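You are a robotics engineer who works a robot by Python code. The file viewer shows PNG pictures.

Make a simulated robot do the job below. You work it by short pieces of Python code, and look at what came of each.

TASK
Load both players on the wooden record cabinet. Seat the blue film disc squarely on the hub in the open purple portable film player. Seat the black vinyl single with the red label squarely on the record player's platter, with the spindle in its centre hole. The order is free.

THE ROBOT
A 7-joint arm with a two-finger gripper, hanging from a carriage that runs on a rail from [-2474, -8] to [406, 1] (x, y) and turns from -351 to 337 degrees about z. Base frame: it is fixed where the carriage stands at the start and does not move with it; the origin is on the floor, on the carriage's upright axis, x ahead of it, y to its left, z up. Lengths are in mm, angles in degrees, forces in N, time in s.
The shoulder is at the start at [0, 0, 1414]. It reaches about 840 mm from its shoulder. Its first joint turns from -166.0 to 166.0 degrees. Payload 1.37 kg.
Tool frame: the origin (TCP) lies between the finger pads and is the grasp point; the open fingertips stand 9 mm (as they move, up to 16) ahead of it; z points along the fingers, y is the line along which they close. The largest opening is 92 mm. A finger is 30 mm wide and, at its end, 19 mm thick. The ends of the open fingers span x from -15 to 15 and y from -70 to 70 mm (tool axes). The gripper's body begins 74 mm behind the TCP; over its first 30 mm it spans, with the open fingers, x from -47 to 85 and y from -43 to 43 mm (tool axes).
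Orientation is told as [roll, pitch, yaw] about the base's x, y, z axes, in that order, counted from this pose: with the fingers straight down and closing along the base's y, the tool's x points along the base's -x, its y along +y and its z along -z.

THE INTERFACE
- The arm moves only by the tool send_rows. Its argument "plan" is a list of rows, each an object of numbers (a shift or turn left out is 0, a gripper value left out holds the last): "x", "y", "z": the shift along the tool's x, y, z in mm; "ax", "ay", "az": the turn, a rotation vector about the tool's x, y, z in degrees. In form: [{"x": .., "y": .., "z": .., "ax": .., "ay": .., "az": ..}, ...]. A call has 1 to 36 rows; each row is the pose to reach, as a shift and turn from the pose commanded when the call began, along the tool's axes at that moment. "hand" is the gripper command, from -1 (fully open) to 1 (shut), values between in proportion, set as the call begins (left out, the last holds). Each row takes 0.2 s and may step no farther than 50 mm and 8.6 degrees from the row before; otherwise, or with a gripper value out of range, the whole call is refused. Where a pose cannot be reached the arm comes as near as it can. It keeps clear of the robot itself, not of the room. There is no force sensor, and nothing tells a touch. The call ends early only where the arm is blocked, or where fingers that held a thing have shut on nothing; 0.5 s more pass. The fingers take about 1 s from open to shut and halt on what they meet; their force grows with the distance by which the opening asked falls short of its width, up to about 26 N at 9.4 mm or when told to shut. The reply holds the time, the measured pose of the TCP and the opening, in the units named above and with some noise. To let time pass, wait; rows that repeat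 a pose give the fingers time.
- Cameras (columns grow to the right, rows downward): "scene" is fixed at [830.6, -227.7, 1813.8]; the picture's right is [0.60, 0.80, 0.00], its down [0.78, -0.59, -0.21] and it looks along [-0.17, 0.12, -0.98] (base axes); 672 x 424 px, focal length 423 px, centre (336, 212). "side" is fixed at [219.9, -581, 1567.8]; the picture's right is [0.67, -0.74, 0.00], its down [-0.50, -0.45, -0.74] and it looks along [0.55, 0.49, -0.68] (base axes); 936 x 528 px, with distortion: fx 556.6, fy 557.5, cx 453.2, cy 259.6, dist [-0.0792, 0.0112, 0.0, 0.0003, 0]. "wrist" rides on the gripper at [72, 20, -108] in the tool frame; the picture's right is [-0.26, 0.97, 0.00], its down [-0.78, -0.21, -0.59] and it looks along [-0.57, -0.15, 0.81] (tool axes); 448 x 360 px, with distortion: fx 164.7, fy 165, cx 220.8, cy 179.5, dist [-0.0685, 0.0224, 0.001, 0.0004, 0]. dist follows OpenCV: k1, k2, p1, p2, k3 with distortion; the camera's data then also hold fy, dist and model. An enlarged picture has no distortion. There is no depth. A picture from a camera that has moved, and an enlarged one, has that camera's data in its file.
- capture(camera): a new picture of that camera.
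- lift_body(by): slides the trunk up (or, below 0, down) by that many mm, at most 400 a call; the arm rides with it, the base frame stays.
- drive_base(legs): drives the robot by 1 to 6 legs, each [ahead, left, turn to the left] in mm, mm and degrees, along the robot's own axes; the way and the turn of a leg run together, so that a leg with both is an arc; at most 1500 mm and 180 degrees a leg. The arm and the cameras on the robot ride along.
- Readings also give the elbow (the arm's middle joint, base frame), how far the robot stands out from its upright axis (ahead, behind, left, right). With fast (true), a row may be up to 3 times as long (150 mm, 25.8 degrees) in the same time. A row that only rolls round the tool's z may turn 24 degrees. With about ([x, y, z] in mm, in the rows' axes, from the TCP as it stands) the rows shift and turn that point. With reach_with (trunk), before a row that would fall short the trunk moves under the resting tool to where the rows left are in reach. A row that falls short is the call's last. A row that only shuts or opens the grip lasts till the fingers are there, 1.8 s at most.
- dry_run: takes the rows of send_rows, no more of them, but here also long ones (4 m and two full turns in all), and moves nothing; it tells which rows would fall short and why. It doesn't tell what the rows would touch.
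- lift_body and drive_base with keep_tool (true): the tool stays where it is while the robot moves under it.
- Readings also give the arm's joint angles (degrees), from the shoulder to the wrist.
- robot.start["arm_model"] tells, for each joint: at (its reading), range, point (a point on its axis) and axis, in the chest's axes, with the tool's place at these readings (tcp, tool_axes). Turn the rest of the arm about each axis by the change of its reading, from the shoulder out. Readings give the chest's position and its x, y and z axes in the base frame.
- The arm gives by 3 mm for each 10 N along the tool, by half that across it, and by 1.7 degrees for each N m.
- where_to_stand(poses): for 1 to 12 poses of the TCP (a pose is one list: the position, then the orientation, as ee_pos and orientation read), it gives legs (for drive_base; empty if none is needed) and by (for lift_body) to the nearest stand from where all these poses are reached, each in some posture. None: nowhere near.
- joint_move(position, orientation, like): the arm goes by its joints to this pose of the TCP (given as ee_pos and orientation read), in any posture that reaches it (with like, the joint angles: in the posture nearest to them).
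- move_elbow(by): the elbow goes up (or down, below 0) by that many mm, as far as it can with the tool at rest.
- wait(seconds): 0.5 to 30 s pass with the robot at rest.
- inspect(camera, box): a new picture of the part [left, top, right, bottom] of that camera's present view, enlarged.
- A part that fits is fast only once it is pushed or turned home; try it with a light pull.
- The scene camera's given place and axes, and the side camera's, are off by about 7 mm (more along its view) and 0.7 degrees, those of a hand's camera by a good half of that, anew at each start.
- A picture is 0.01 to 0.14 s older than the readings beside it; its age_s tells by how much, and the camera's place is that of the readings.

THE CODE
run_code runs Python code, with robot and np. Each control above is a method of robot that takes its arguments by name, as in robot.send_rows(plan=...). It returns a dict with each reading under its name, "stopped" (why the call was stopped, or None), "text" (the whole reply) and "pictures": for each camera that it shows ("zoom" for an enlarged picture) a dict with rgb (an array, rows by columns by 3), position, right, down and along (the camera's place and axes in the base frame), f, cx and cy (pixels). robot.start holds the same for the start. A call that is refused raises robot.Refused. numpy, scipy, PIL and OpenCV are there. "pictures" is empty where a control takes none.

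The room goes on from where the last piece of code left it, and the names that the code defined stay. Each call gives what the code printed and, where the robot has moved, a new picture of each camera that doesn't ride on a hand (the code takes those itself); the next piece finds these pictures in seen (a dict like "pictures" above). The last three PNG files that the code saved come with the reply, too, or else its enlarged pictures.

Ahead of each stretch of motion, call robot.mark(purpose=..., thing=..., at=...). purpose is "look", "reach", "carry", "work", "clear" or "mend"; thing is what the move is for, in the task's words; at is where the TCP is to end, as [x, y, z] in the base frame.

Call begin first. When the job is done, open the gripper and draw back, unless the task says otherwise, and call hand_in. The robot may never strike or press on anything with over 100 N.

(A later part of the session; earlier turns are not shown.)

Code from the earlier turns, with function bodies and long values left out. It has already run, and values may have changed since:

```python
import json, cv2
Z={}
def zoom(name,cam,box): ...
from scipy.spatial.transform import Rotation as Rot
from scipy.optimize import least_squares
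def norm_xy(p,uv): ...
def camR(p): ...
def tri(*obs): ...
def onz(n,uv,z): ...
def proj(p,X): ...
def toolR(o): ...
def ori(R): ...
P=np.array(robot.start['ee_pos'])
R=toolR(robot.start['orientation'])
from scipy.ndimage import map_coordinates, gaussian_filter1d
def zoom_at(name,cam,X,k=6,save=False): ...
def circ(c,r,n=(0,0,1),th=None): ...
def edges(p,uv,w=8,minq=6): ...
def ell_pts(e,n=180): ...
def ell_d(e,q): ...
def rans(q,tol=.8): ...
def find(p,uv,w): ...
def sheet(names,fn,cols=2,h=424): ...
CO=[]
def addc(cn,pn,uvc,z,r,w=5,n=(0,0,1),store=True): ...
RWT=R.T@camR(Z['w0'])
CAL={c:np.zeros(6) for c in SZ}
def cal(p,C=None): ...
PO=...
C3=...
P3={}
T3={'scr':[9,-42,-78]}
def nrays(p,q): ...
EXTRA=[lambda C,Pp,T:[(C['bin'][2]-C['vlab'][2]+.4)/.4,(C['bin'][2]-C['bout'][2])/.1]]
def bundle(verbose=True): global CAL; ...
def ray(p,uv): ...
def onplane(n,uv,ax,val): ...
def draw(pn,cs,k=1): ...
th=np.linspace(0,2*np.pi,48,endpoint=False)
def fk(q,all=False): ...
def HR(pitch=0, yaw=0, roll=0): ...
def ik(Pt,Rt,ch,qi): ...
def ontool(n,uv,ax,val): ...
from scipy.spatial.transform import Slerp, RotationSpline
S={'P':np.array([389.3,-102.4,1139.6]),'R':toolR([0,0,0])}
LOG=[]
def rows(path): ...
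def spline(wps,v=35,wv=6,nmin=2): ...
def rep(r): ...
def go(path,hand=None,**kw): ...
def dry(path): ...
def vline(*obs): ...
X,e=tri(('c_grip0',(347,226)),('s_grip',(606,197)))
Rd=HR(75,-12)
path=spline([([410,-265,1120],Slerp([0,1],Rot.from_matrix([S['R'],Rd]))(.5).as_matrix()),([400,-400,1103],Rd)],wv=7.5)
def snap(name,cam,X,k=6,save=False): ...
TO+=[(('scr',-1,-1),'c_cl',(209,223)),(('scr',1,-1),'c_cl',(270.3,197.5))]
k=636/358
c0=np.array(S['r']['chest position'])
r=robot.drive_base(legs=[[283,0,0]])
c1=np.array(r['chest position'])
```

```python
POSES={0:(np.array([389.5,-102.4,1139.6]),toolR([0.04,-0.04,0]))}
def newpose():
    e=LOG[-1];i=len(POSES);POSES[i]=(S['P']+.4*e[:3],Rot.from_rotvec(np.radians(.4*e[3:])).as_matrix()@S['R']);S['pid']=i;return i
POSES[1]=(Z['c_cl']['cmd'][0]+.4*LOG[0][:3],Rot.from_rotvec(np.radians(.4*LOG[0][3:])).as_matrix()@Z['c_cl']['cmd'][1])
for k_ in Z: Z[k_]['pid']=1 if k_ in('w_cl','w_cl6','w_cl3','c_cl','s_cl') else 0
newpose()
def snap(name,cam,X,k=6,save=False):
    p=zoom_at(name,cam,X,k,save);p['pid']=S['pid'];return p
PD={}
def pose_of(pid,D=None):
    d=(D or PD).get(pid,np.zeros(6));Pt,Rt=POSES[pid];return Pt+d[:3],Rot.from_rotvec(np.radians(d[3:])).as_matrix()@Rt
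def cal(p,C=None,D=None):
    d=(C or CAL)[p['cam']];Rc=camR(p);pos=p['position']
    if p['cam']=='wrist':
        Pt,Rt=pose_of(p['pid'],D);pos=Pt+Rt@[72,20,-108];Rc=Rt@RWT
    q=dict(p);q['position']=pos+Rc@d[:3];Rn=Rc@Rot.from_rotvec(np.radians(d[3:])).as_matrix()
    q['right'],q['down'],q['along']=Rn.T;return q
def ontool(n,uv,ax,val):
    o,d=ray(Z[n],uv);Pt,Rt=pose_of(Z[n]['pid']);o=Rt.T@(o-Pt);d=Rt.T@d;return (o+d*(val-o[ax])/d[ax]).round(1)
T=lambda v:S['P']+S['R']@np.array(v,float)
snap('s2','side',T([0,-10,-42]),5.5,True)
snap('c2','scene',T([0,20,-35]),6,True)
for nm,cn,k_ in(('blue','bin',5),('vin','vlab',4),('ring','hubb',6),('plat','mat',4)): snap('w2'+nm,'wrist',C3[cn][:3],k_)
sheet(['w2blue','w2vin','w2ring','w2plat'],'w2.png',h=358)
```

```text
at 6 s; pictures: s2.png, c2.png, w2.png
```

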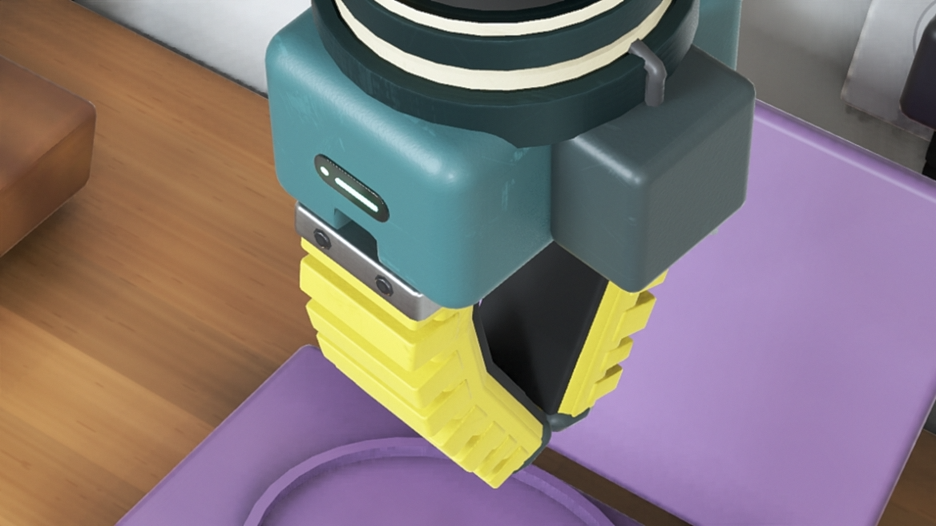

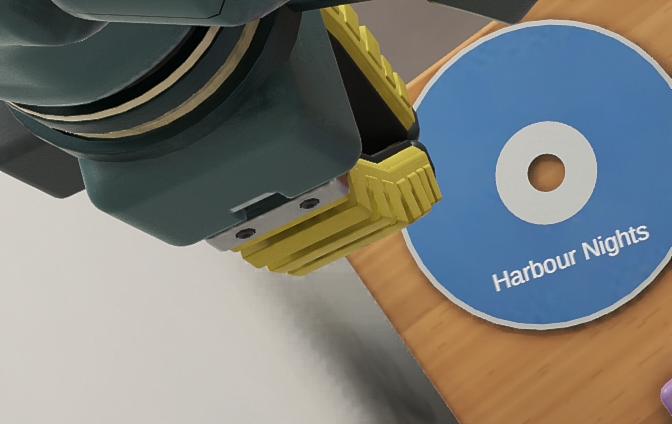

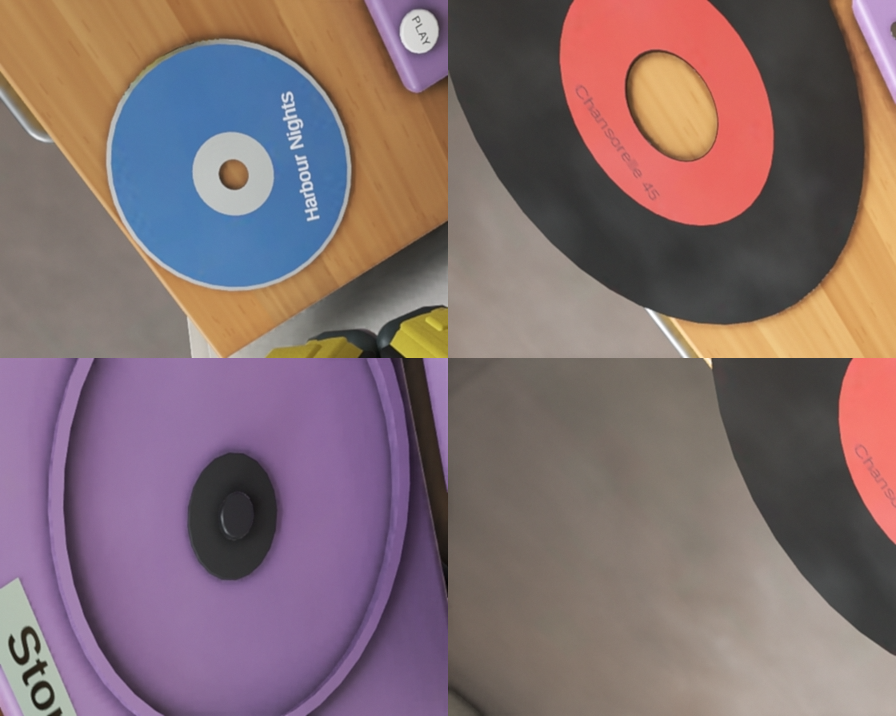

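```python
def addk(cn,pn,w=6,store=True):
    p=Z[pn];c=C3[cn];e,q=find(p,proj(cal(p),circ(c[:3],c[3])),w)
    print(cn,pn,np.round(e[0],1),np.round(e[1],1),len(q),round(float(ell_d(e,q).std()),2))
    if store: CO.append((cn,pn,q))
def bundle(verbose=True):
    for n in {o[0] for o in PO}:
        if n not in P3: P3[n]=tri(*[(o[1],o[2]) for o in PO if o[0]==n])[0]
    used={o[1] for o in CO+PO+TO}
    for n in used: PD.setdefault(Z[n]['pid'],np.zeros(6))
    DS=(CAL,C3,P3,T3,PD);keys=[(j,k) for j,D in enumerate(DS) for k in D];x0=np.concatenate([np.array(DS[j][k],float) for j,k in keys])
    NR=[nrays(Z[pn],q[::max(1,len(q)//24)]) for _,pn,q in CO]
    def un(x):
        out=[{} for _ in DS];i=0
        for j,k in keys: out[j][k]=x[i:i+len(DS[j][k])];i+=len(DS[j][k])
        return out
    def res(x,pr=False):
        Ca,C,Pp,T_,D=un(x);r=[];cp={n:cal(Z[n],Ca,D) for n in used}
        for c in Ca: s=.55 if c=='wrist' else 1; r+=list(Ca[c]/(s*np.array([4,4,6,.42,.42,.42])))
        for c in D: r+=list(D[c]/[.5,.5,.5,.07,.07,.07])
        for (cn,pn,q),nr in zip(CO,NR):
            p=cp[pn];d=nr@camR(p).T;X=p['position']+d*((C[cn][2]-p['position'][2])/d[:,2])[:,None]
            e=np.linalg.norm(X[:,:2]-C[cn][:2],axis=1)-C[cn][3];r+=list(e/(.8 if cn=='vout' else .4))
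            if pr: print(cn,pn,e.mean().round(2),e.std().round(2),end=' | ')
        for n,pn,uv in PO:
            e=proj(cp[pn],Pp[n])[0]-uv;r+=list(e/.8)
        for (n,sx,sy),pn,uv in TO:
            Pt,Rt=pose_of(Z[pn]['pid'],D);e=proj(cp[pn],Pt+Rt@(T_[n]*[sx,sy,1]))[0]-uv;r+=list(e/1.)
            if pr: print(n,pn,e.round(1),end=' | ')
        for f in EXTRA: r+=list(f(C,Pp,T_))
        return np.array(r)
    s=least_squares(res,x0,method='lm');sd=np.sqrt(np.diag(np.linalg.pinv(s.jac.T@s.jac)))
    if verbose: res(s.x,True);print()
    for D,V,S_ in zip(DS,un(s.x),un(sd)):
        for k in V:
            D[k]=V[k]
            if D is not P3: print(k,V[k].round(2),'+-',S_[k].round(1))
    print('cost',s.cost)
addk('bin','w2blue',8);addk('vlab','w2vin',10);addk('hubb','w2ring',10)
PO.append(('play','w2blue',(419,31)))
TO+=[(('scr',1,1),'s2',(322,239)),(('scr',-1,1),'s2',(383.5,285.5)),(('scr',-1,-1),'c2',(246,234)),(('scr',1,-1),'c2',(309.3,204.3))]
bundle()
c0=np.array(S['r']['chest position'])
r=robot.lift_body(by=-252)
c1=np.array(r['chest position']);S['P']=S['P']+c1-c0;rep(r);newpose()
snap('s3','side',T([0,-10,-25]),5.5,True)
snap('c3','scene',T([0,20,-15]),6,True)
snap('w3blue','wrist',C3['bin'][:3],2.2,True)
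```

```text
bin w2blue [233.2 173.8] [80.2 84.8] 180 0.08
vlab w2vin [218.8  96.9] [187.7 276.6] 137 0.12
hubb w2ring [232.2 158.6] [ 89.5 127.9] 180 0.22
bin c_blue 0.05 0.07 | bin s_blue -0.09 0.05 | bout c_blue -0.04 0.08 | bout s_blue 0.01 0.09 | vlab c_vin -0.02 0.09 | vlab s_vin -0.09 0.11 | vlab w_vin 0.15 0.09 | vout c_vin -0.13 0.16 | vout s_vin 0.08 0.26 | vout w_vin 0.08 0.19 | hubb c_ring -0.12 0.13 | hubb s_ring 0.1 0.21 | hubb w_ring 0.06 0.17 | mat c_plat 0.01 0.14 | mat s_plat -0.01 0.17 | bin w2blue 0.04 0.07 | vlab w2vin -0.01 0.06 | hubb w2ring -0.04 0.11 | scr s_grip0 [0.5 0.9] | scr s_grip0 [0.5 1.4] | scr c_grip0 [ 1.  -0.1] | scr c_grip0 [ 0.1 -0.3] | scr c_cl [ 0.1 -0.1] | scr c_cl [-0.2 -0.4] | scr s2 [-0.4 -0.9] | scr s2 [-0.2 -0.7] | scr c2 [-1.1  0.6] | scr c2 [-0.4  0.3] | 
scene [-3.1   5.92  1.41 -0.21  0.39  0.23] +- [1.1 1.6 1.8 0.1 0.1 0.1]
side [-2.88 -0.43  9.15  0.2   0.26  0.08] +- [0.8 1.5 1.4 0.1 0.1 0.1]
wrist [-1.1   2.91 -0.44  0.24 -0.17  0.25] +- [0.9 1.2 1.5 0.1 0.1 0.1]
bin [ 673.05 -416.24  798.95   19.91] +- [0.7 0.5 2.1 0.1]
bout [ 673.06 -416.21  798.99   57.8 ] +- [0.7 0.6 2.1 0.1]
vlab [ 672.28 -223.54  798.79   44.05] +- [0.6 0.5 2.2 0.1]
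vout [ 672.28 -223.57  797.9    87.45] +- [0.7 0.5 2.2 0.1]
hubb [ 867.51 -327.75  815.59   16.97] +- [0.8 0.7 2.2 0. ]
mat [846.43  82.25 858.67  84.76] +- [0.9 0.9 2.2 0.1]
scr [  8.21 -42.1  -79.27] +- [0.1 0.4 1.9]
0 [-0.13  0.17  1.73 -0.09  0.05  0.01] +- [0.4 0.4 0.4 0.1 0.1 0.1]
2 [-0.36  0.05 -1.42 -0.05 -0.08  0.  ] +- [0.4 0.4 0.4 0.1 0.1 0.1]
1 [ 0.44 -0.19 -0.24  0.01  0.01 -0.  ] +- [0.4 0.4 0.5 0.1 0.1 0.1]
cost 53.28241322563476
t 9.6 stop None cmd [ 685.5 -399.7  853.9] meas [ 686.4 -397.8  853.7] err [ 0.9  1.9 -0.2 -0.  -0.1  0.2] w 0.0 q [41.9, 23.7, 60.1, 20.1, 7.4, -90.6, 61.0] chest [285.6, 0.6, 1164.1]
at 10 s; pictures: scene, side, s3.png, c3.png, w3blue.png
```

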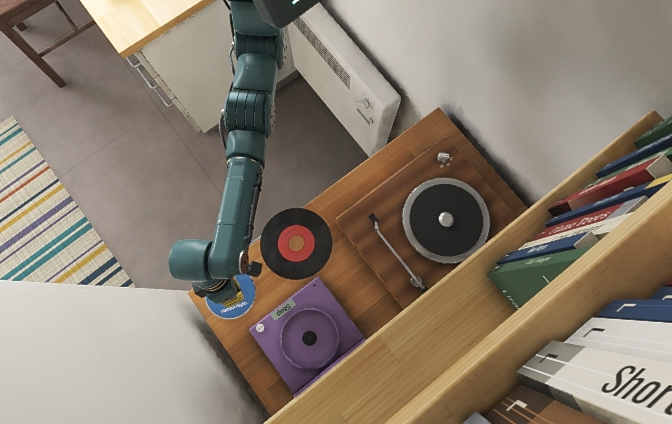

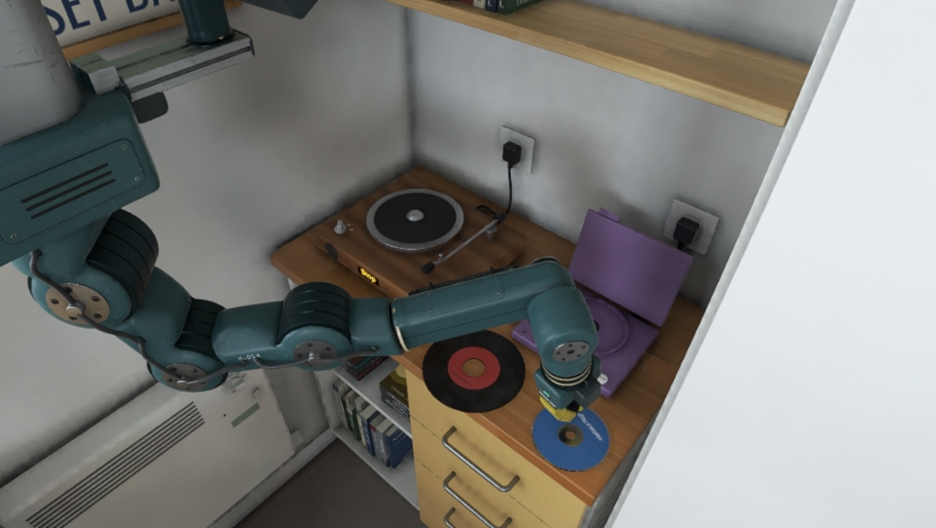

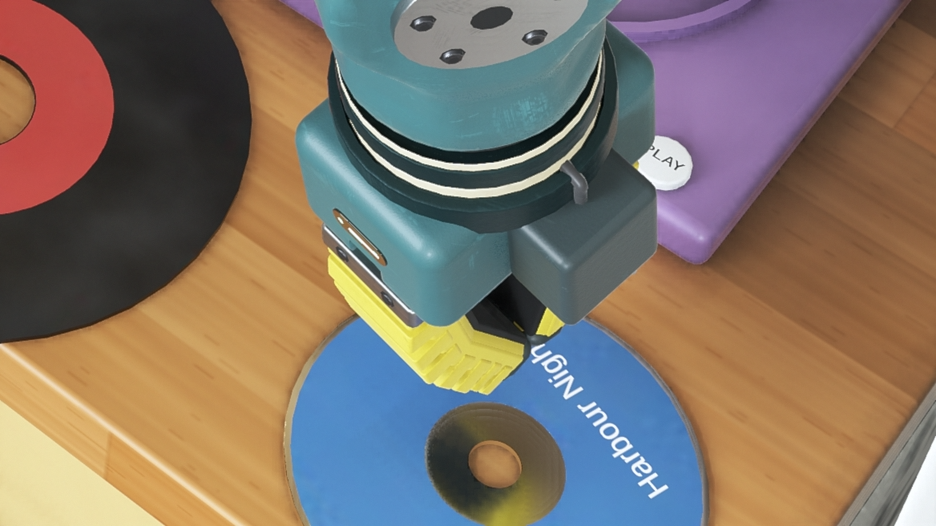

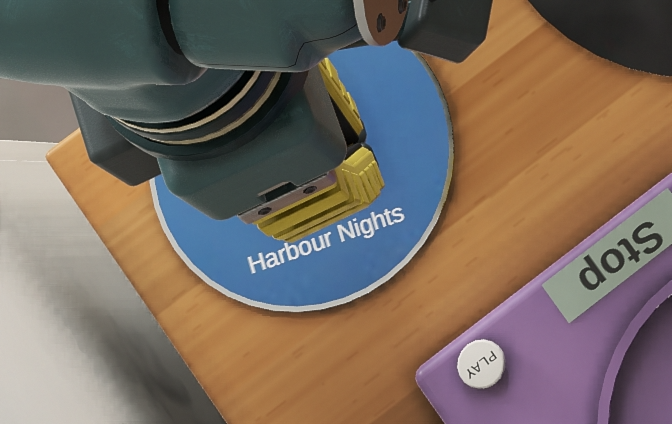

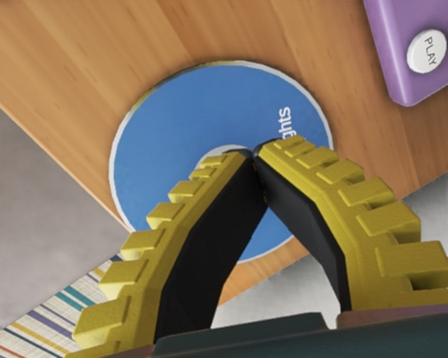

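```python
TO[:]=[((('scr0',)+o[0][1:]),o[1],o[2]) if Z[o[1]]['pid']==0 else o for o in TO];T3['scr0']=[8.2,-40,-82.]
T3['dot']=[6,-42,-95.];T3['back']=[14.5,-18,14.];T3['padtip']=[15,-2,4.]
TO+=[(('dot',1,1),'s_grip0',(407,116.3)),(('dot',1,1),'s2',(324.3,170.5)),
(('scr',1,1),'s3',(343,254.5)),(('scr',-1,1),'s3',(387,297.5)),(('scr',-1,-1),'c3',(265,211.3)),(('scr',1,-1),'c3',(309.7,189.3)),
(('back',-1,1),'s2',(497,487)),(('back',1,-1),'c_cl',(469,298)),(('back',-1,-1),'c_cl',(377,340.5)),(('back',1,-1),'w_cl6',(580/k,104/k)),(('back',1,1),'w_cl6',(199/k,199/k)),
(('padtip',1,1),'w_cl6',(366/k,201/k)),(('padtip',1,-1),'w_cl6',(416/k,190/k)),(('padtip',-1,1),'s2',(543,426)),(('padtip',-1,-1),'s2',(558,413))]
addk('bout','w3blue',4);PO.append(('play','w3blue',(426.5,51)))
snap('w3ring','wrist',C3['hubb'][:3],4)
bundle()
for nm,uv,x in(('meet',(392,200),14),('nailL',(355,163),13),('nailL2',(295,166),13),('nailR',(440,138),13),('nailR2',(510,118),13)):
    print(nm,ontool('w_cl6',np.array(uv)/k,0,x))
for uv in((551,436),(541,452),(521,471)): print(ontool('s2',uv,0,-13.5))
zt=C3['bin'][2]-1.4
print('edge',onz('c_blue',(107,205),zt-3),onz('c_blue',(374,0),zt-3),onz('c_vin',(420,0),zt-3),onz('c_vin',(100,240),zt-3))
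```

```text
bout w3blue [221.8 164.4] [195.6 218.8] 127 0.21
bin c_blue 0.04 0.06 | bin s_blue -0.1 0.05 | bout c_blue -0.02 0.08 | bout s_blue 0.01 0.08 | vlab c_vin 0.01 0.07 | vlab s_vin -0.05 0.08 | vlab w_vin 0.05 0.07 | vout c_vin -0.07 0.15 | vout s_vin 0.18 0.23 | vout w_vin -0.1 0.2 | hubb c_ring -0.12 0.1 | hubb s_ring 0.1 0.17 | hubb w_ring 0.05 0.18 | mat c_plat -0.02 0.14 | mat s_plat 0.02 0.17 | bin w2blue 0.06 0.04 | vlab w2vin 0.0 0.06 | hubb w2ring -0.04 0.1 | bout w3blue -0.02 0.11 | scr0 s_grip0 [-0.1  0. ] | scr0 s_grip0 [0.3 0.3] | scr0 c_grip0 [ 0.3 -0.4] | scr0 c_grip0 [-0.3 -0.3] | scr c_cl [ 1.  -0.4] | scr c_cl [ 0.  -0.5] | scr s2 [0.5 0.5] | scr s2 [0.1 0.2] | scr c2 [-0.3  0.1] | scr c2 [-0.2  0.2] | dot s_grip0 [0. 0.] | dot s2 [ 0. -0.] | scr s3 [-0.8 -1.2] | scr s3 [-0.2  0.4] | scr c3 [-0.5 -0.1] | scr c3 [-0.4  0.7] | back s2 [-0.   0.1] | back c_cl [0.7 1.7] | back c_cl [-1.4 -0.3] | back w_cl6 [-0.1  0.2] | back w_cl6 [0.6 0.4] | padtip w_cl6 [0.  0.1] | padtip w_cl6 [-0.2 -0.6] | padtip s2 [-0.4 -0.4] | padtip s2 [-0.1 -0.3] | 
scene [-1.42  4.02 -0.87 -0.25  0.3   0.18] +- [1.  1.1 1.7 0.1 0.1 0.1]
side [-1.63 -3.88  6.72  0.13  0.15  0.15] +- [0.9 1.3 1.3 0.  0.1 0.1]
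wrist [-1.23  3.   -2.27  0.09 -0.13  0.21] +- [0.2 1.1 1.4 0.1 0.1 0.1]
bin [ 672.74 -415.81  801.67   19.93] +- [0.6 0.4 1.9 0.1]
bout [ 672.78 -415.82  801.7    57.8 ] +- [0.6 0.4 1.9 0.1]
vlab [ 671.87 -223.01  801.58   44.02] +- [0.5 0.4 1.9 0.1]
vout [ 671.87 -223.04  800.71   87.38] +- [0.6 0.4 1.9 0.1]
hubb [ 867.24 -327.13  818.08   16.97] +- [0.7 0.5 1.9 0. ]
mat [845.64  82.63 861.92  84.67] +- [0.8 0.7 2.  0.1]
scr [  8.17 -41.09 -79.39] +- [0.1 0.2 1.8]
scr0 [  8.27 -41.01 -84.8 ] +- [0.1 0.5 1.9]
dot [   6.26  -40.87 -102.3 ] +- [0.3 0.3 1.8]
back [ 14.59 -18.24   9.61] +- [0.1 0.1 1.8]
padtip [12.67 -2.33  4.89] +- [0.2 0.1 1.9]
0 [ 0.37 -0.37  0.16 -0.03  0.02 -0.  ] +- [0.4 0.4 0.4 0.1 0.1 0.1]
2 [ 0.11  0.64  0.1  -0.05 -0.02 -0.  ] +- [0.3 0.3 0.3 0.1 0.1 0.1]
1 [-0.38 -0.17  0.28  0.05  0.    0.01] +- [0.4 0.4 0.5 0.1 0.1 0.1]
3 [-0.18 -0.12 -0.54  0.01 -0.02  0.01] +- [0.3 0.3 0.4 0.1 0.1 0.1]
cost 40.48793893317702
meet [14.   0.5  1.3]
nailL [13.  -3.6 12.5]
nailL2 [13.  -9.7 15.2]
nailR [13.   4.8 13.3]
nailR2 [13.  11.6 13.8]
[-13.5  -0.6   9.9]
[-13.5  -3.7  12.8]
[-13.5  -9.8  13.7]
edge [ 611.53118207 -497.25536547  797.27091313] [ 608.31439164 -356.55609541  797.27091313] [ 607.32814426 -119.72427052  797.27091313] [ 609.67005962 -335.85318259  797.27091313]
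at 10 s; pictures: 071_zoom.png
```

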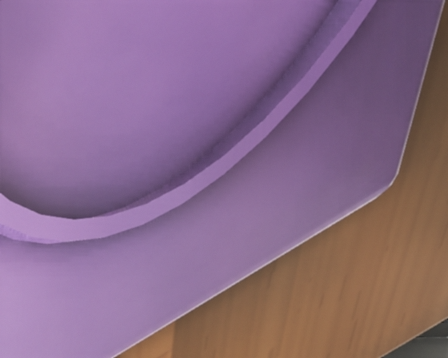

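```python
robot.mark(purpose='reach',thing='blue film disc',at=[700,-416,816])
go(spline([([698,-414,830],Rd),([700,-416,816.3],Rd)],v=12))
robot.mark(purpose='work',thing='blue film disc',at=[667,-414,816])
go(spline([([667,-414,816.3],Rd)],v=7));newpose()
snap('s4','side',[650,-415,801],5.5,True)
snap('c4','scene',[650,-415,801],5.5,True)
snap('w4','wrist',T([0,-10,10]),2.2,True)
```

```text
t 10.8 stop None cmd [ 700.  -416.   816.3] meas [ 700.7 -414.8  817.1] err [ 0.7  1.2  0.8 -0.1 -0.2  0.2] w 0.0 q [42.1, 32.0, 48.4, 16.3, 7.5, -83.5, 59.9] chest [285.7, 0.6, 1164.2]
t 12.6 stop None cmd [ 667.  -414.   816.3] meas [ 668.7 -412.8  816.5] err [ 1.7  1.2  0.2 -0.4 -0.4  0.2] w 0.0 q [44.4, 22.4, 56.9, 20.4, 8.1, -86.5, 58.0] chest [286.1, 0.4, 1164.1]
at 13 s; pictures: scene, side, s4.png, c4.png, w4.png
```

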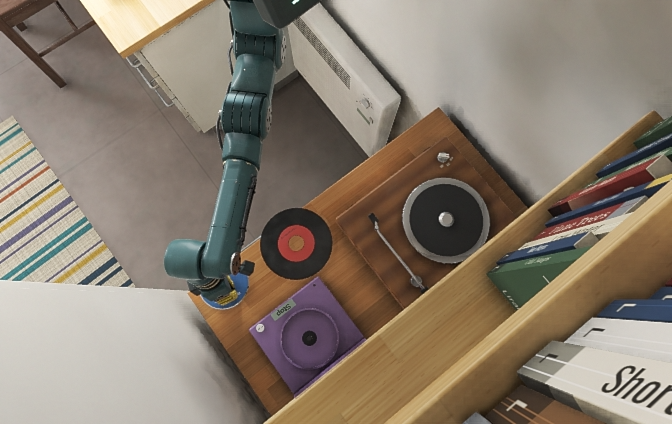

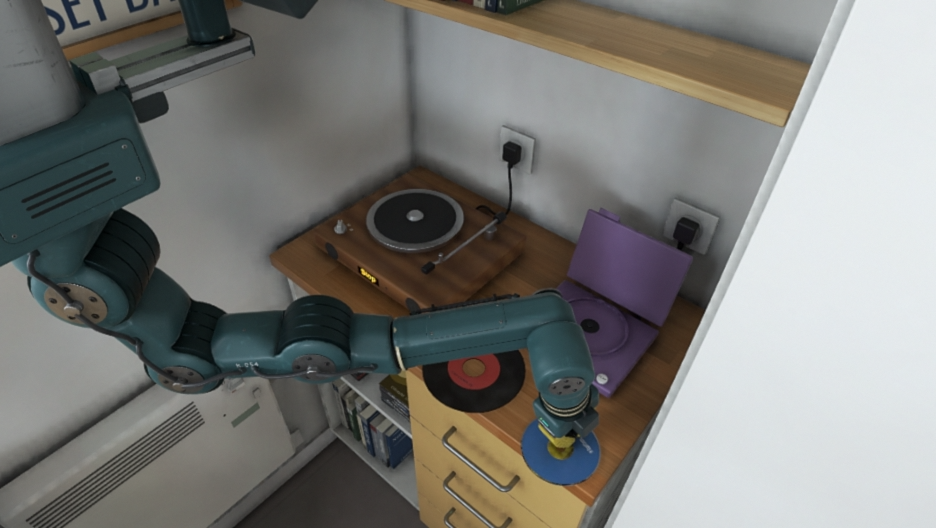

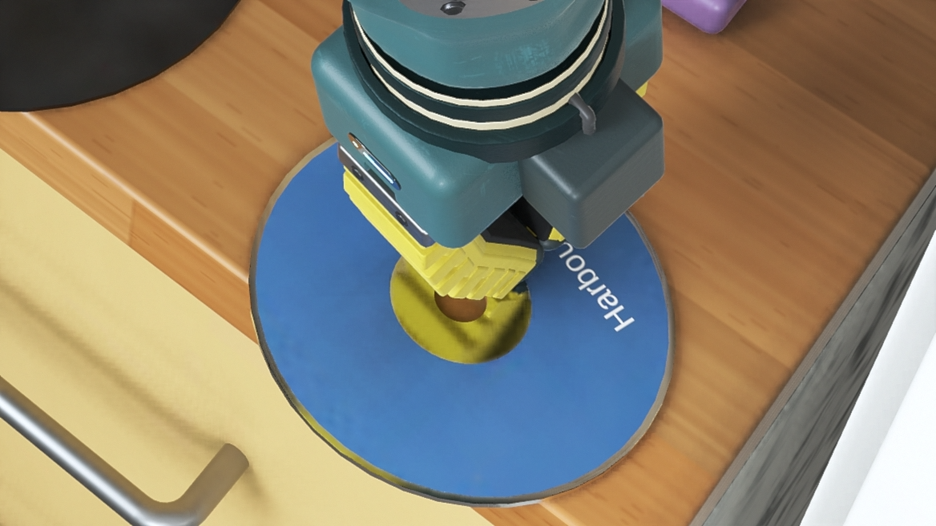

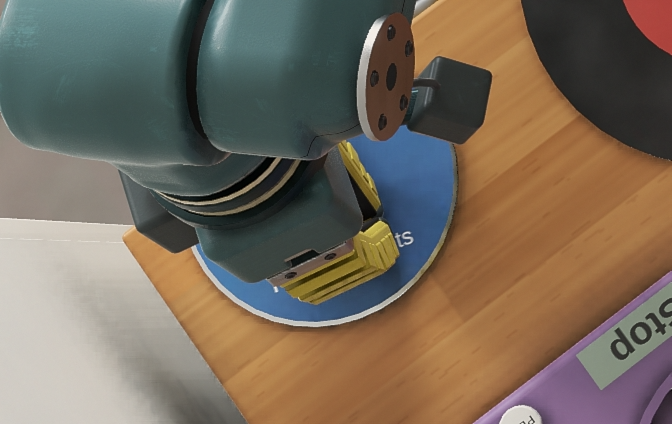

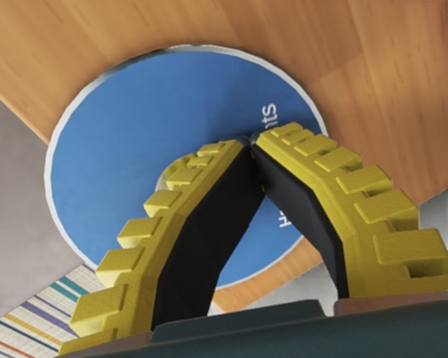

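```python
def chroma(p,kind):
    im=p['rgb'].astype(float)
    f=im[...,2]-im[...,0] if kind=='blue' else im[...,0]-im[...,1]
    return f
def cedges(p,uv,kind,w,inside=True):
    f=chroma(p,kind);t=np.roll(uv,-1,0)-np.roll(uv,1,0);t/=np.linalg.norm(t,axis=1)[:,None];n=np.c_[t[:,1],-t[:,0]]
    n*=np.sign(((uv-uv.mean(0))*n).sum(1))[:,None]*(1 if inside else -1);s=np.arange(-w-2,w+2.01,.25);out=[];img=p['rgb'].astype(float)
    for q,m in zip(uv,n):
        L=q+s[:,None]*m
        if L.min()<1 or L[:,0].max()>f.shape[1]-2 or L[:,1].max()>f.shape[0]-2: continue
        v=map_coordinates(f,[L[:,1]-.5,L[:,0]-.5],order=1)
        if v[0]<25: continue
        j=np.nonzero(v<.45*v[:6].mean())[0]
        if len(j)==0 or j[0]<7 or j[0]>len(s)-7: continue
        g=np.sqrt(sum(gaussian_filter1d(map_coordinates(img[...,c],[L[:,1]-.5,L[:,0]-.5],order=1),2,order=1,mode='nearest')**2 for c in range(3)))
        out.append(L[j[0]-6+g[j[0]-6:j[0]+6].argmax()])
    return np.array(out).reshape(-1,2)
def nvec(a): return Rot.from_euler('xy',a,degrees=True).apply([0,0,1])
def fitdisc(names,x0,kind='blue',flat=False,ws=(14,6,3),rs=None):
    rs=rs or ([(57.8,True),(19.93,False)] if kind=='blue' else [(44.02,True)]);x=np.array(x0,float)
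    for w_ in ws:
        obs=[]
        for n in names:
            p=cal(Z[n])
            for r_,ins in rs:
                q=cedges(p,proj(p,circ(x[:3],r_,nvec(x[3:]))),kind,w_,ins)
                if len(q): obs.append((n,p,nrays(p,q)@camR(p).T,r_,q))
        def res(y,each=False):
            if flat: y=np.r_[y,x[2:]]
            nn=nvec(y[3:]);o=[]
            for n,p,d,r_,q in obs:
                e=cv2.fitEllipse(proj(p,circ(y[:3],r_,nn,np.linspace(0,6.28,12,endpoint=False))).astype('f4'));o.append(ell_d(e,q))
            return o if each else np.concatenate(o)
        def jac(y): return np.array([(res(y+d)-res(y-d))/.1 for d in np.eye(len(y))*.05]).T
        s=least_squares(res,x[:2] if flat else x,jac=jac,loss='cauchy',f_scale=w_/6);x=np.r_[s.x,x[2:]] if flat else s.x
    print('disc',x.round(2),[(o[0],o[3],int((abs(e)<1).sum()),len(e),round(float(np.median(abs(e))),2)) for o,e in zip(obs,res(s.x,True))]);return x
xb=fitdisc(['s4','c4'],[642,-414,801.7,0,0])
BY=float(xb[1])
path=spline([([650,-414,840],HR(62,-10)),([585,BY-1,845],HR(32,-5)),([556,BY-1,822],HR(12,-2)),([556,BY-1,801.5],HR(0))],wv=7)
dry(path)
```

```text
disc [ 644.98 -416.05  801.79    0.05   -0.07] [('s4', 57.8, 131, 133, 0.29), ('s4', 19.93, 113, 121, 0.2), ('c4', 57.8, 86, 88, 0.17), ('c4', 19.93, 9, 19, 1.08)]
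12 every row is in reach
at 13 s; pictures: scene, side
```

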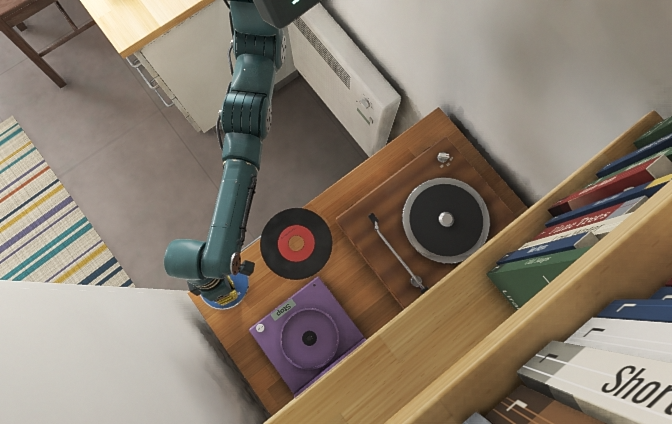

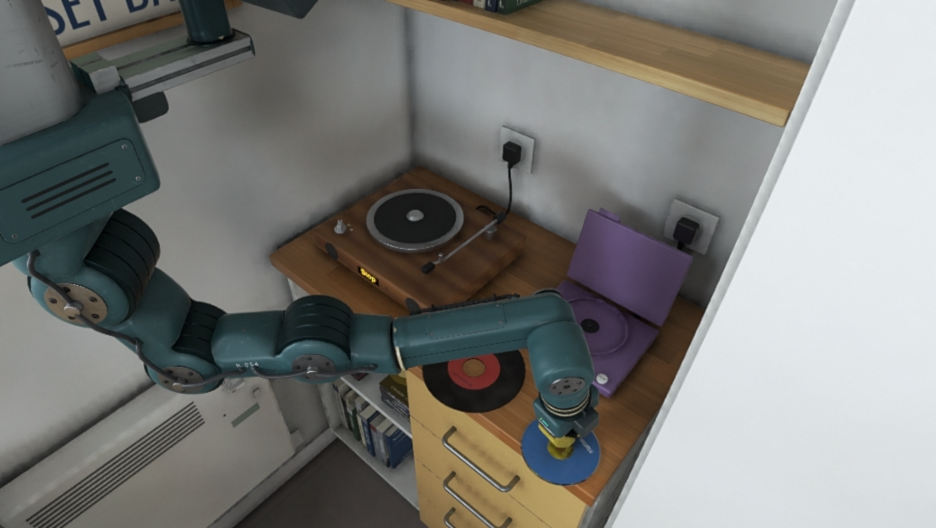

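```python
robot.mark(purpose='work',thing='blue film disc',at=[655,-414,842])
go([([664.5,-414,816.3],Rd),([662,-414,816.3],Rd),([661.5,-414,821],Rd),([659,-414,833],HR(72,-11.5)),([655,-414,842],HR(68,-11))])
robot.mark(purpose='reach',thing='blue film disc',at=[589,-417,801])
go(spline([([590,-416,852],HR(36,-6)),([556,-417,828],HR(14,-2)),([553,-417,801.5],HR(0))],wv=7),hand=.3);newpose()
snap('s5','side',[590,-415,801],4,True)
snap('c5','scene',[590,-415,801],4,True)
snap('w5','wrist',T([0,0,15]),2.2,True)
```

```text
t 14.0 stop None cmd [ 655. -414.  842.] meas [ 654.5 -412.7  840.6] err [-0.5  1.3 -1.4 -0.2 -0.2  0.2] w 0.0 q [47.5, 12.3, 66.3, 27.0, 13.0, -87.4, 54.8] chest [285.7, 0.6, 1164.1]
t 16.7 stop None cmd [ 553.  -417.   801.5] meas [ 552.6 -415.2  798.7] err [-0.4  1.8 -2.8 -0.1 -0.1  0. ] w 32.5 q [84.1, 0.3, 47.7, 36.0, 90.7, -84.1, -6.2] chest [286.0, 1.0, 1157.4]
at 17 s; pictures: scene, side, s5.png, c5.png, w5.png
```

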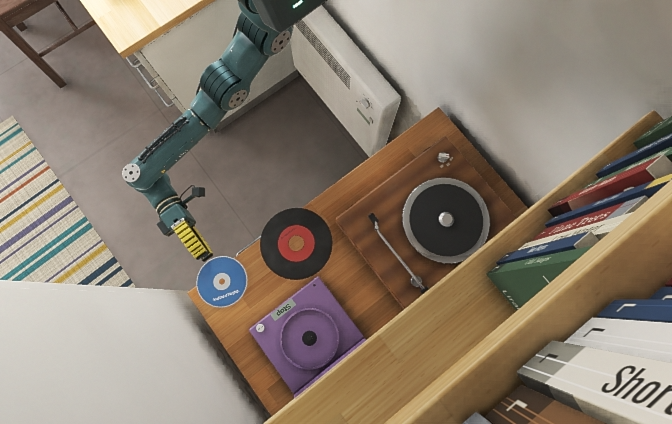

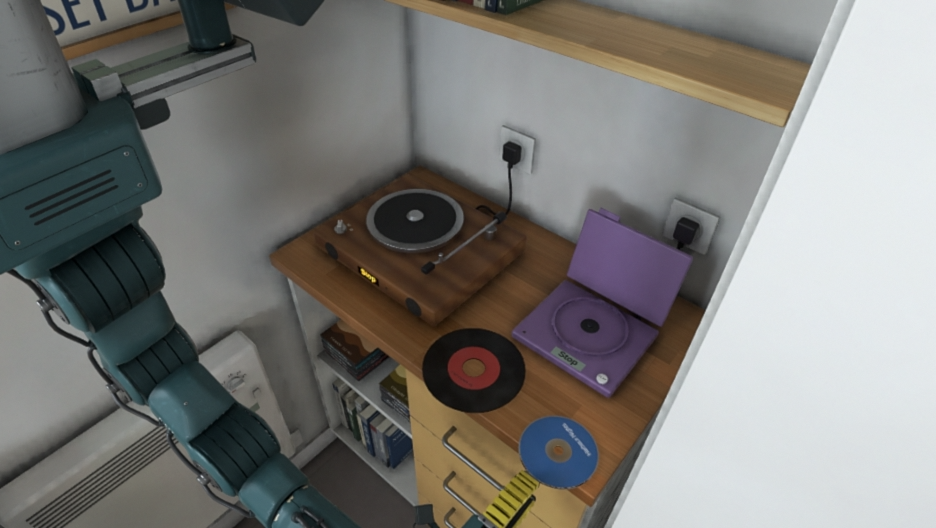

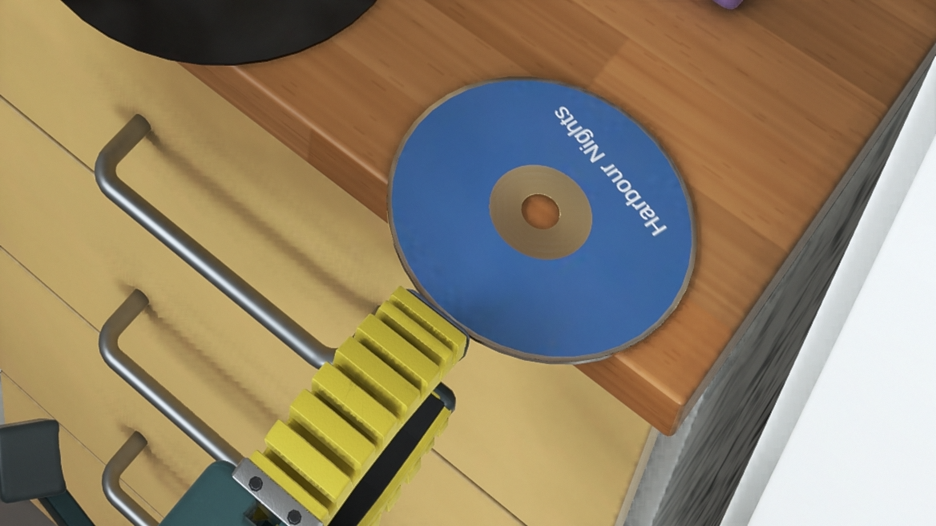

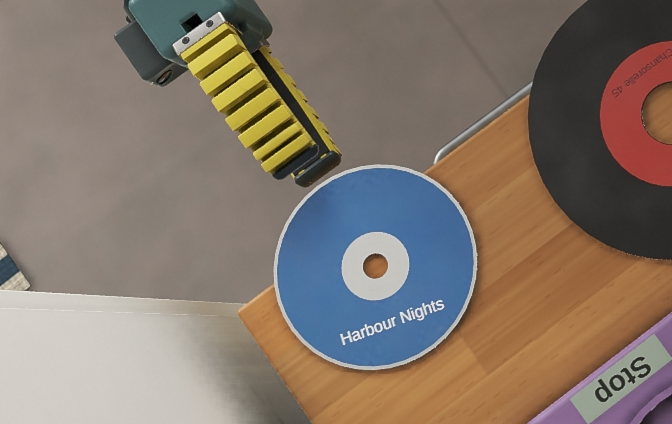

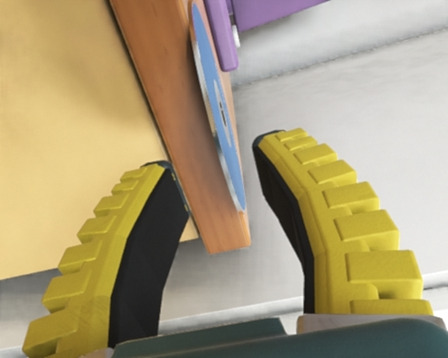

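```python
off=np.array([0,1.5,-1.5]);dR=Rot.from_rotvec(np.radians([-.1,-.13,.15])).as_matrix()
S['P']=S['P']+off;S['R']=dR@S['R']
for i in(3,4,5): POSES[i]=(POSES[i][0]+.6*off,Rot.from_rotvec(.6*np.radians([-.1,-.13,.15])).as_matrix()@POSES[i][1])
POSES[2]=(POSES[2][0]+[0,.6,0],POSES[2][1])
snap('s5b','side',[640,-416,801],5.5);snap('c5b','scene',[640,-416,801],5.5)
xb=fitdisc(['s5b','c5b'],[641,-416,801.7,0,0])
snap('w5b','wrist',[618,-416,801],4);snap('w5t','wrist',T([10,0,8]),5)
snap('c5g','scene',T([0,25,-35]),6);snap('s5g','side',T([0,25,-35]),6)
cs=[circ(xb[:3],r_,th=th) for r_ in(60,19.93)]
sheet([draw('w5b',cs,2),draw('w5t',[],2),'c5g','s5g'],'o5.png',h=716)
```

```text
disc [ 638.93 -416.52  801.9    -0.01    0.02] [('s5b', 57.8, 169, 180, 0.22), ('s5b', 19.93, 180, 180, 0.23), ('c5b', 57.8, 180, 180, 0.24), ('c5b', 19.93, 180, 180, 0.25)]
at 17 s; pictures: none, as the robot has not moved
```

View /workdir/runs/start0/o5.png

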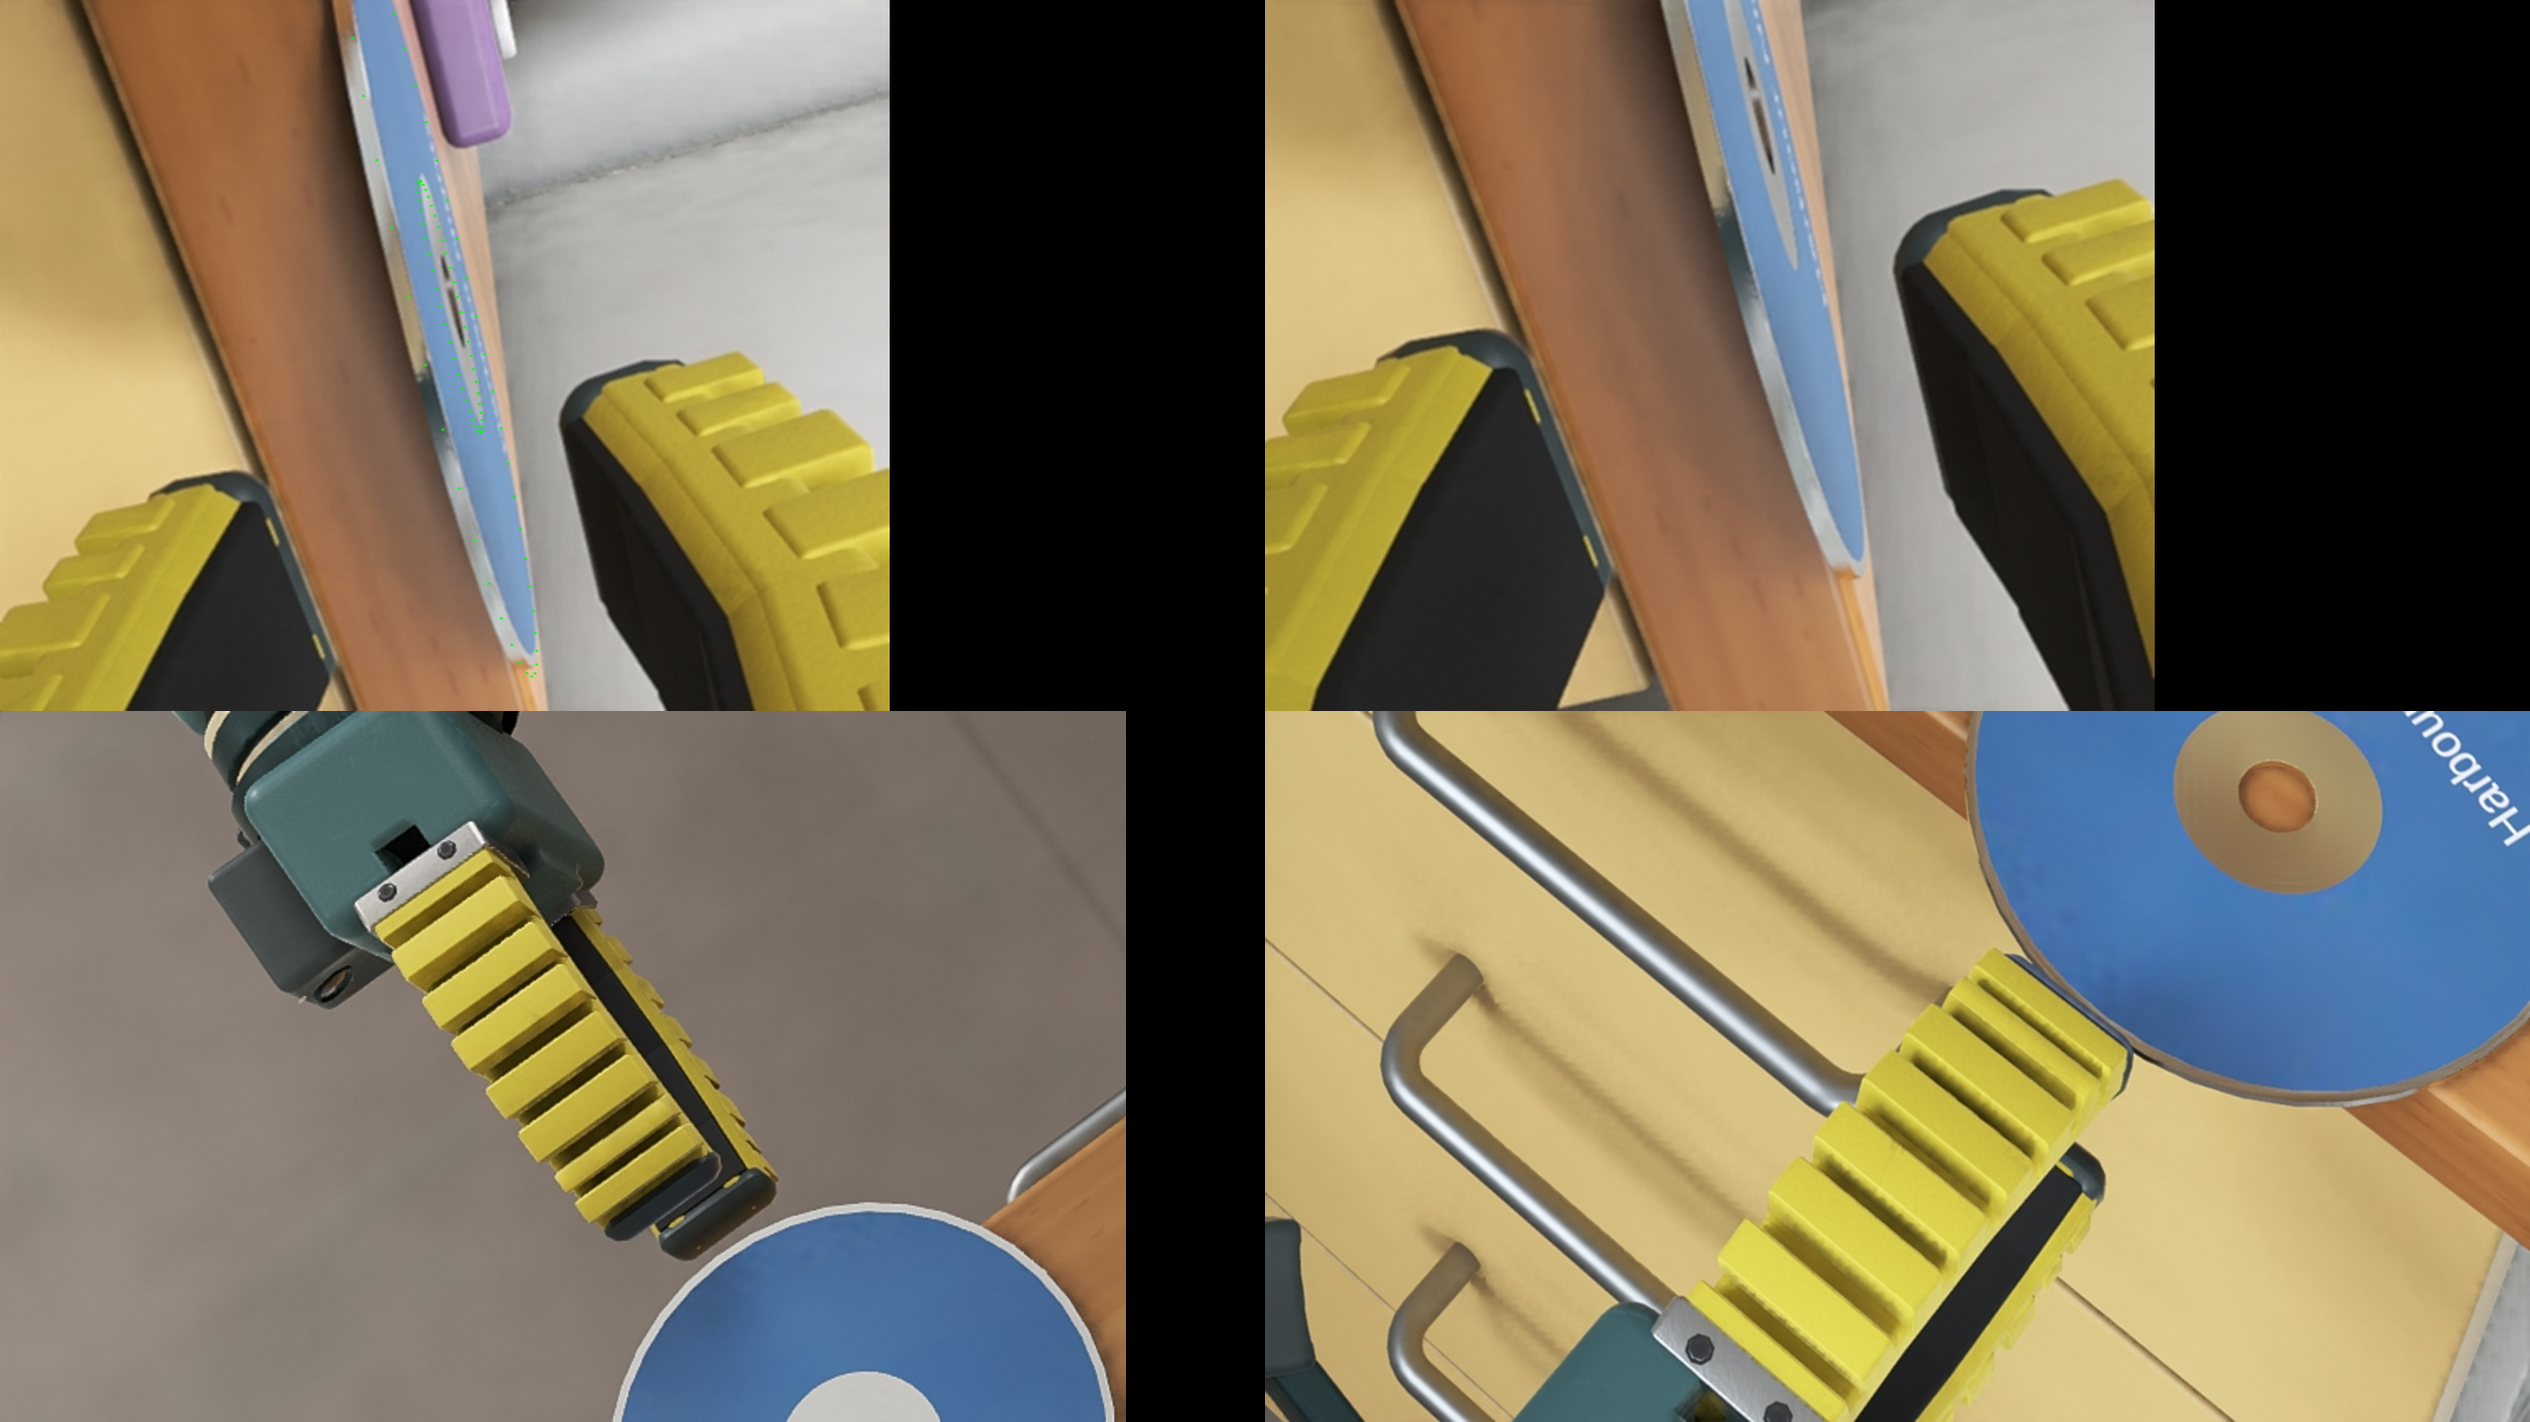

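```python
C3['bin2']=np.r_[xb[:3],19.93];addk('bin2','s5b',3);addk('bin2','c5b',3)
P3['hole2']=xb[:3].copy();PO.append(('hole2','w5b',(228.2,151.5)))
EXTRA.append(lambda C,Pp,T_:list((Pp['hole2']-C['bin2'][:3])/.05))
T3['scr5']=[8.2,-41,-81.];T3['back5']=[14.5,-36,8.];T3['pt5']=[12.7,-19,6.]
TO+=[(('scr5',-1,-1),'c5g',(231,107.8)),(('scr5',1,-1),'c5g',(266.1,82.3)),(('scr5',1,-1),'s5g',(321.8,471.6)),(('scr5',-1,-1),'s5g',(378.3,520.9)),
(('back5',1,-1),'s5g',(540.7,177)),(('back5',1,-1),'w5t',(431,91.5)),(('back5',1,1),'w5t',(26,189.5)),
(('pt5',1,1),'w5t',(115.5,185.5)),(('pt5',1,-1),'w5t',(332,131.5)),(('pt5',-1,1),'s5g',(604.6,357.8)),(('pt5',1,1),'c5g',(445.3,272.4))]
EXTRA.append(lambda C,Pp,T_:list((T_['scr5']-(.68*T_['scr']+.32*T_['scr0']))/.4))
bundle()
zt=C3['bin'][2]-1.6
print('edge',onz('c5',(239,312),zt-3),onz('c5',(272,287),zt-3),onz('c5',(428,169),zt-3),onz('c5',(527,95),zt-3))
print('edge low',onplane('w5b',(92/2,0),0,608.5),onplane('w5b',(355/2,358),0,608.5))
for nm,uv,x in(('nailL',(228,333),12),('nailL2',(150,338),12),('nailR',(675,215),12),('nailR2',(775,192),12),('nailRin',(634,265),12),('padR j',(848,518),13.5),('padL j',(52,690),13.5)):
    print(nm,ontool('w5t',np.array(uv)/2,0,x))
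print(ontool('c5g',(735/1.689,(1246-716)/1.689),1,-28),ontool('c5g',(680/1.689,(1220-716)/1.689),1,21))
```

```text
bin2 s5b [466.  287.8] [124.8 147.6] 180 0.1
bin2 c5b [324.2 195.6] [91.3 96.5] 180 0.14
bin c_blue 0.04 0.05 | bin s_blue -0.1 0.05 | bout c_blue -0.02 0.08 | bout s_blue 0.02 0.09 | vlab c_vin 0.01 0.08 | vlab s_vin -0.04 0.08 | vlab w_vin 0.04 0.07 | vout c_vin -0.08 0.15 | vout s_vin 0.19 0.23 | vout w_vin -0.11 0.19 | hubb c_ring -0.12 0.1 | hubb s_ring 0.1 0.17 | hubb w_ring 0.05 0.18 | mat c_plat -0.03 0.14 | mat s_plat 0.03 0.18 | bin w2blue 0.06 0.04 | vlab w2vin 0.0 0.06 | hubb w2ring -0.03 0.1 | bout w3blue -0.04 0.11 | bin2 s5b -0.04 0.04 | bin2 c5b 0.04 0.07 | scr0 s_grip0 [0.1 0. ] | scr0 s_grip0 [0.5 0.4] | scr0 c_grip0 [ 0.5 -0.4] | scr0 c_grip0 [-0.3 -0.2] | scr c_cl [ 1.1 -0.5] | scr c_cl [ 0.2 -0.4] | scr s2 [0.4 0.5] | scr s2 [-0.1  0.3] | scr c2 [-0.4  0.1] | scr c2 [-0.1  0.3] | dot s_grip0 [-0.2 -0.1] | dot s2 [-0.   0.2] | scr s3 [-0.7 -1. ] | scr s3 [-0.2  0.6] | scr c3 [-0.3 -0.5] | scr c3 [-0.2  0.4] | back s2 [-0.2  0. ] | back c_cl [0.5 1.6] | back c_cl [-1.9 -0.5] | back w_cl6 [1.  0.1] | back w_cl6 [ 1.5 -0.1] | padtip w_cl6 [ 0.9 -0.2] | padtip w_cl6 [ 0.6 -0.8] | padtip s2 [-0.1 -0.7] | padtip s2 [ 0.2 -0.5] | scr5 c5g [ 0.1 -0.2] | scr5 c5g [0.  0.6] | scr5 s5g [-0.1  0.3] | scr5 s5g [0.1 0.8] | back5 s5g [ 0.1 -1. ] | back5 w5t [-1.8 -0.7] | back5 w5t [-1.   2.1] | pt5 w5t [-0.5 -0.3] | pt5 w5t [-0.4  0.4] | pt5 s5g [-0.4 -0.2] | pt5 c5g [ 0.6 -0. ] | 
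scene [-0.85  2.93 -0.73 -0.25  0.28  0.04] +- [0.9 0.9 1.  0.1 0.1 0.1]
side [-0.89 -4.11  6.67  0.13  0.03  0.07] +- [0.8 0.7 0.8 0.  0.1 0.1]
wrist [-1.52  3.48 -2.72  0.13 -0.05  0.08] +- [0.2 0.4 0.5 0.1 0.1 0.1]
bin [ 672.77 -414.97  801.94   19.92] +- [0.4 0.3 0.5 0. ]
bout [ 672.82 -414.98  801.96   57.79] +- [0.4 0.3 0.5 0.1]
vlab [ 671.42 -222.21  801.95   44.01] +- [0.4 0.3 0.5 0.1]
vout [ 671.43 -222.24  801.07   87.36] +- [0.4 0.3 0.6 0.1]
hubb [ 867.03 -325.81  818.33   16.97] +- [0.5 0.4 0.5 0. ]
mat [844.37  83.74 862.41  84.65] +- [0.7 0.6 0.7 0.1]
bin2 [ 638.97 -415.74  802.15   19.94] +- [0.4 0.3 0.5 0.1]
scr [  8.17 -40.93 -79.67] +- [0.1 0.2 0.6]
scr0 [  8.26 -41.11 -85.14] +- [0.1 0.5 0.7]
dot [   6.23  -40.7  -102.53] +- [0.2 0.3 0.7]
back [ 14.6  -18.23   9.03] +- [0.1 0.1 0.6]
padtip [12.78 -2.33  4.1 ] +- [0.2 0.1 0.6]
scr5 [  8.1  -41.37 -80.96] +- [0.1 0.3 0.5]
back5 [ 14.29 -34.91  10.58] +- [0.2 0.2 0.5]
pt5 [ 12.89 -18.49   7.47] +- [0.2 0.1 0.5]
0 [-0.11 -0.24  0.14 -0.02  0.01 -0.  ] +- [0.4 0.4 0.4 0.1 0.1 0.1]
2 [ 0.29  0.79 -0.21 -0.05 -0.04 -0.01] +- [0.3 0.3 0.3 0.1 0.1 0.1]
1 [-0.14 -0.04  0.13  0.06 -0.    0.01] +- [0.4 0.3 0.4 0.1 0.1 0.1]
3 [ 0.02 -0.21 -0.05  0.03  0.   -0.01] +- [0.3 0.3 0.4 0.1 0.1 0.1]
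5 [-0.15 -0.33 -0.03 -0.01  0.03 -0.02] +- [0.4 0.3 0.4 0.1 0.1 0.1]
cost 51.158749604617775
edge [ 611.79098435 -495.66593738  797.33528298] [ 611.35562051 -472.19206145  797.33528298] [ 609.35118894 -359.32319407  797.33528298] [ 608.49089954 -286.28218798  797.33528298]
edge low [ 608.5 -358.2  772.3] [ 608.5 -468.7  770.6]
nailL [ 12.  -20.2  16.7]
nailL2 [ 12.  -28.1  19.7]
nailR [12.  20.4 17.9]
nailR2 [12.  28.9 17.5]
nailRin [12.  16.1 10.4]
padR j [ 13.5  25.8 -32.7]
padL j [ 13.5 -25.3 -32.6]
[ -1.7 -28.   16.5] [ 0.2 21.  16.2]
at 17 s; pictures: none, as the robot has not moved
```

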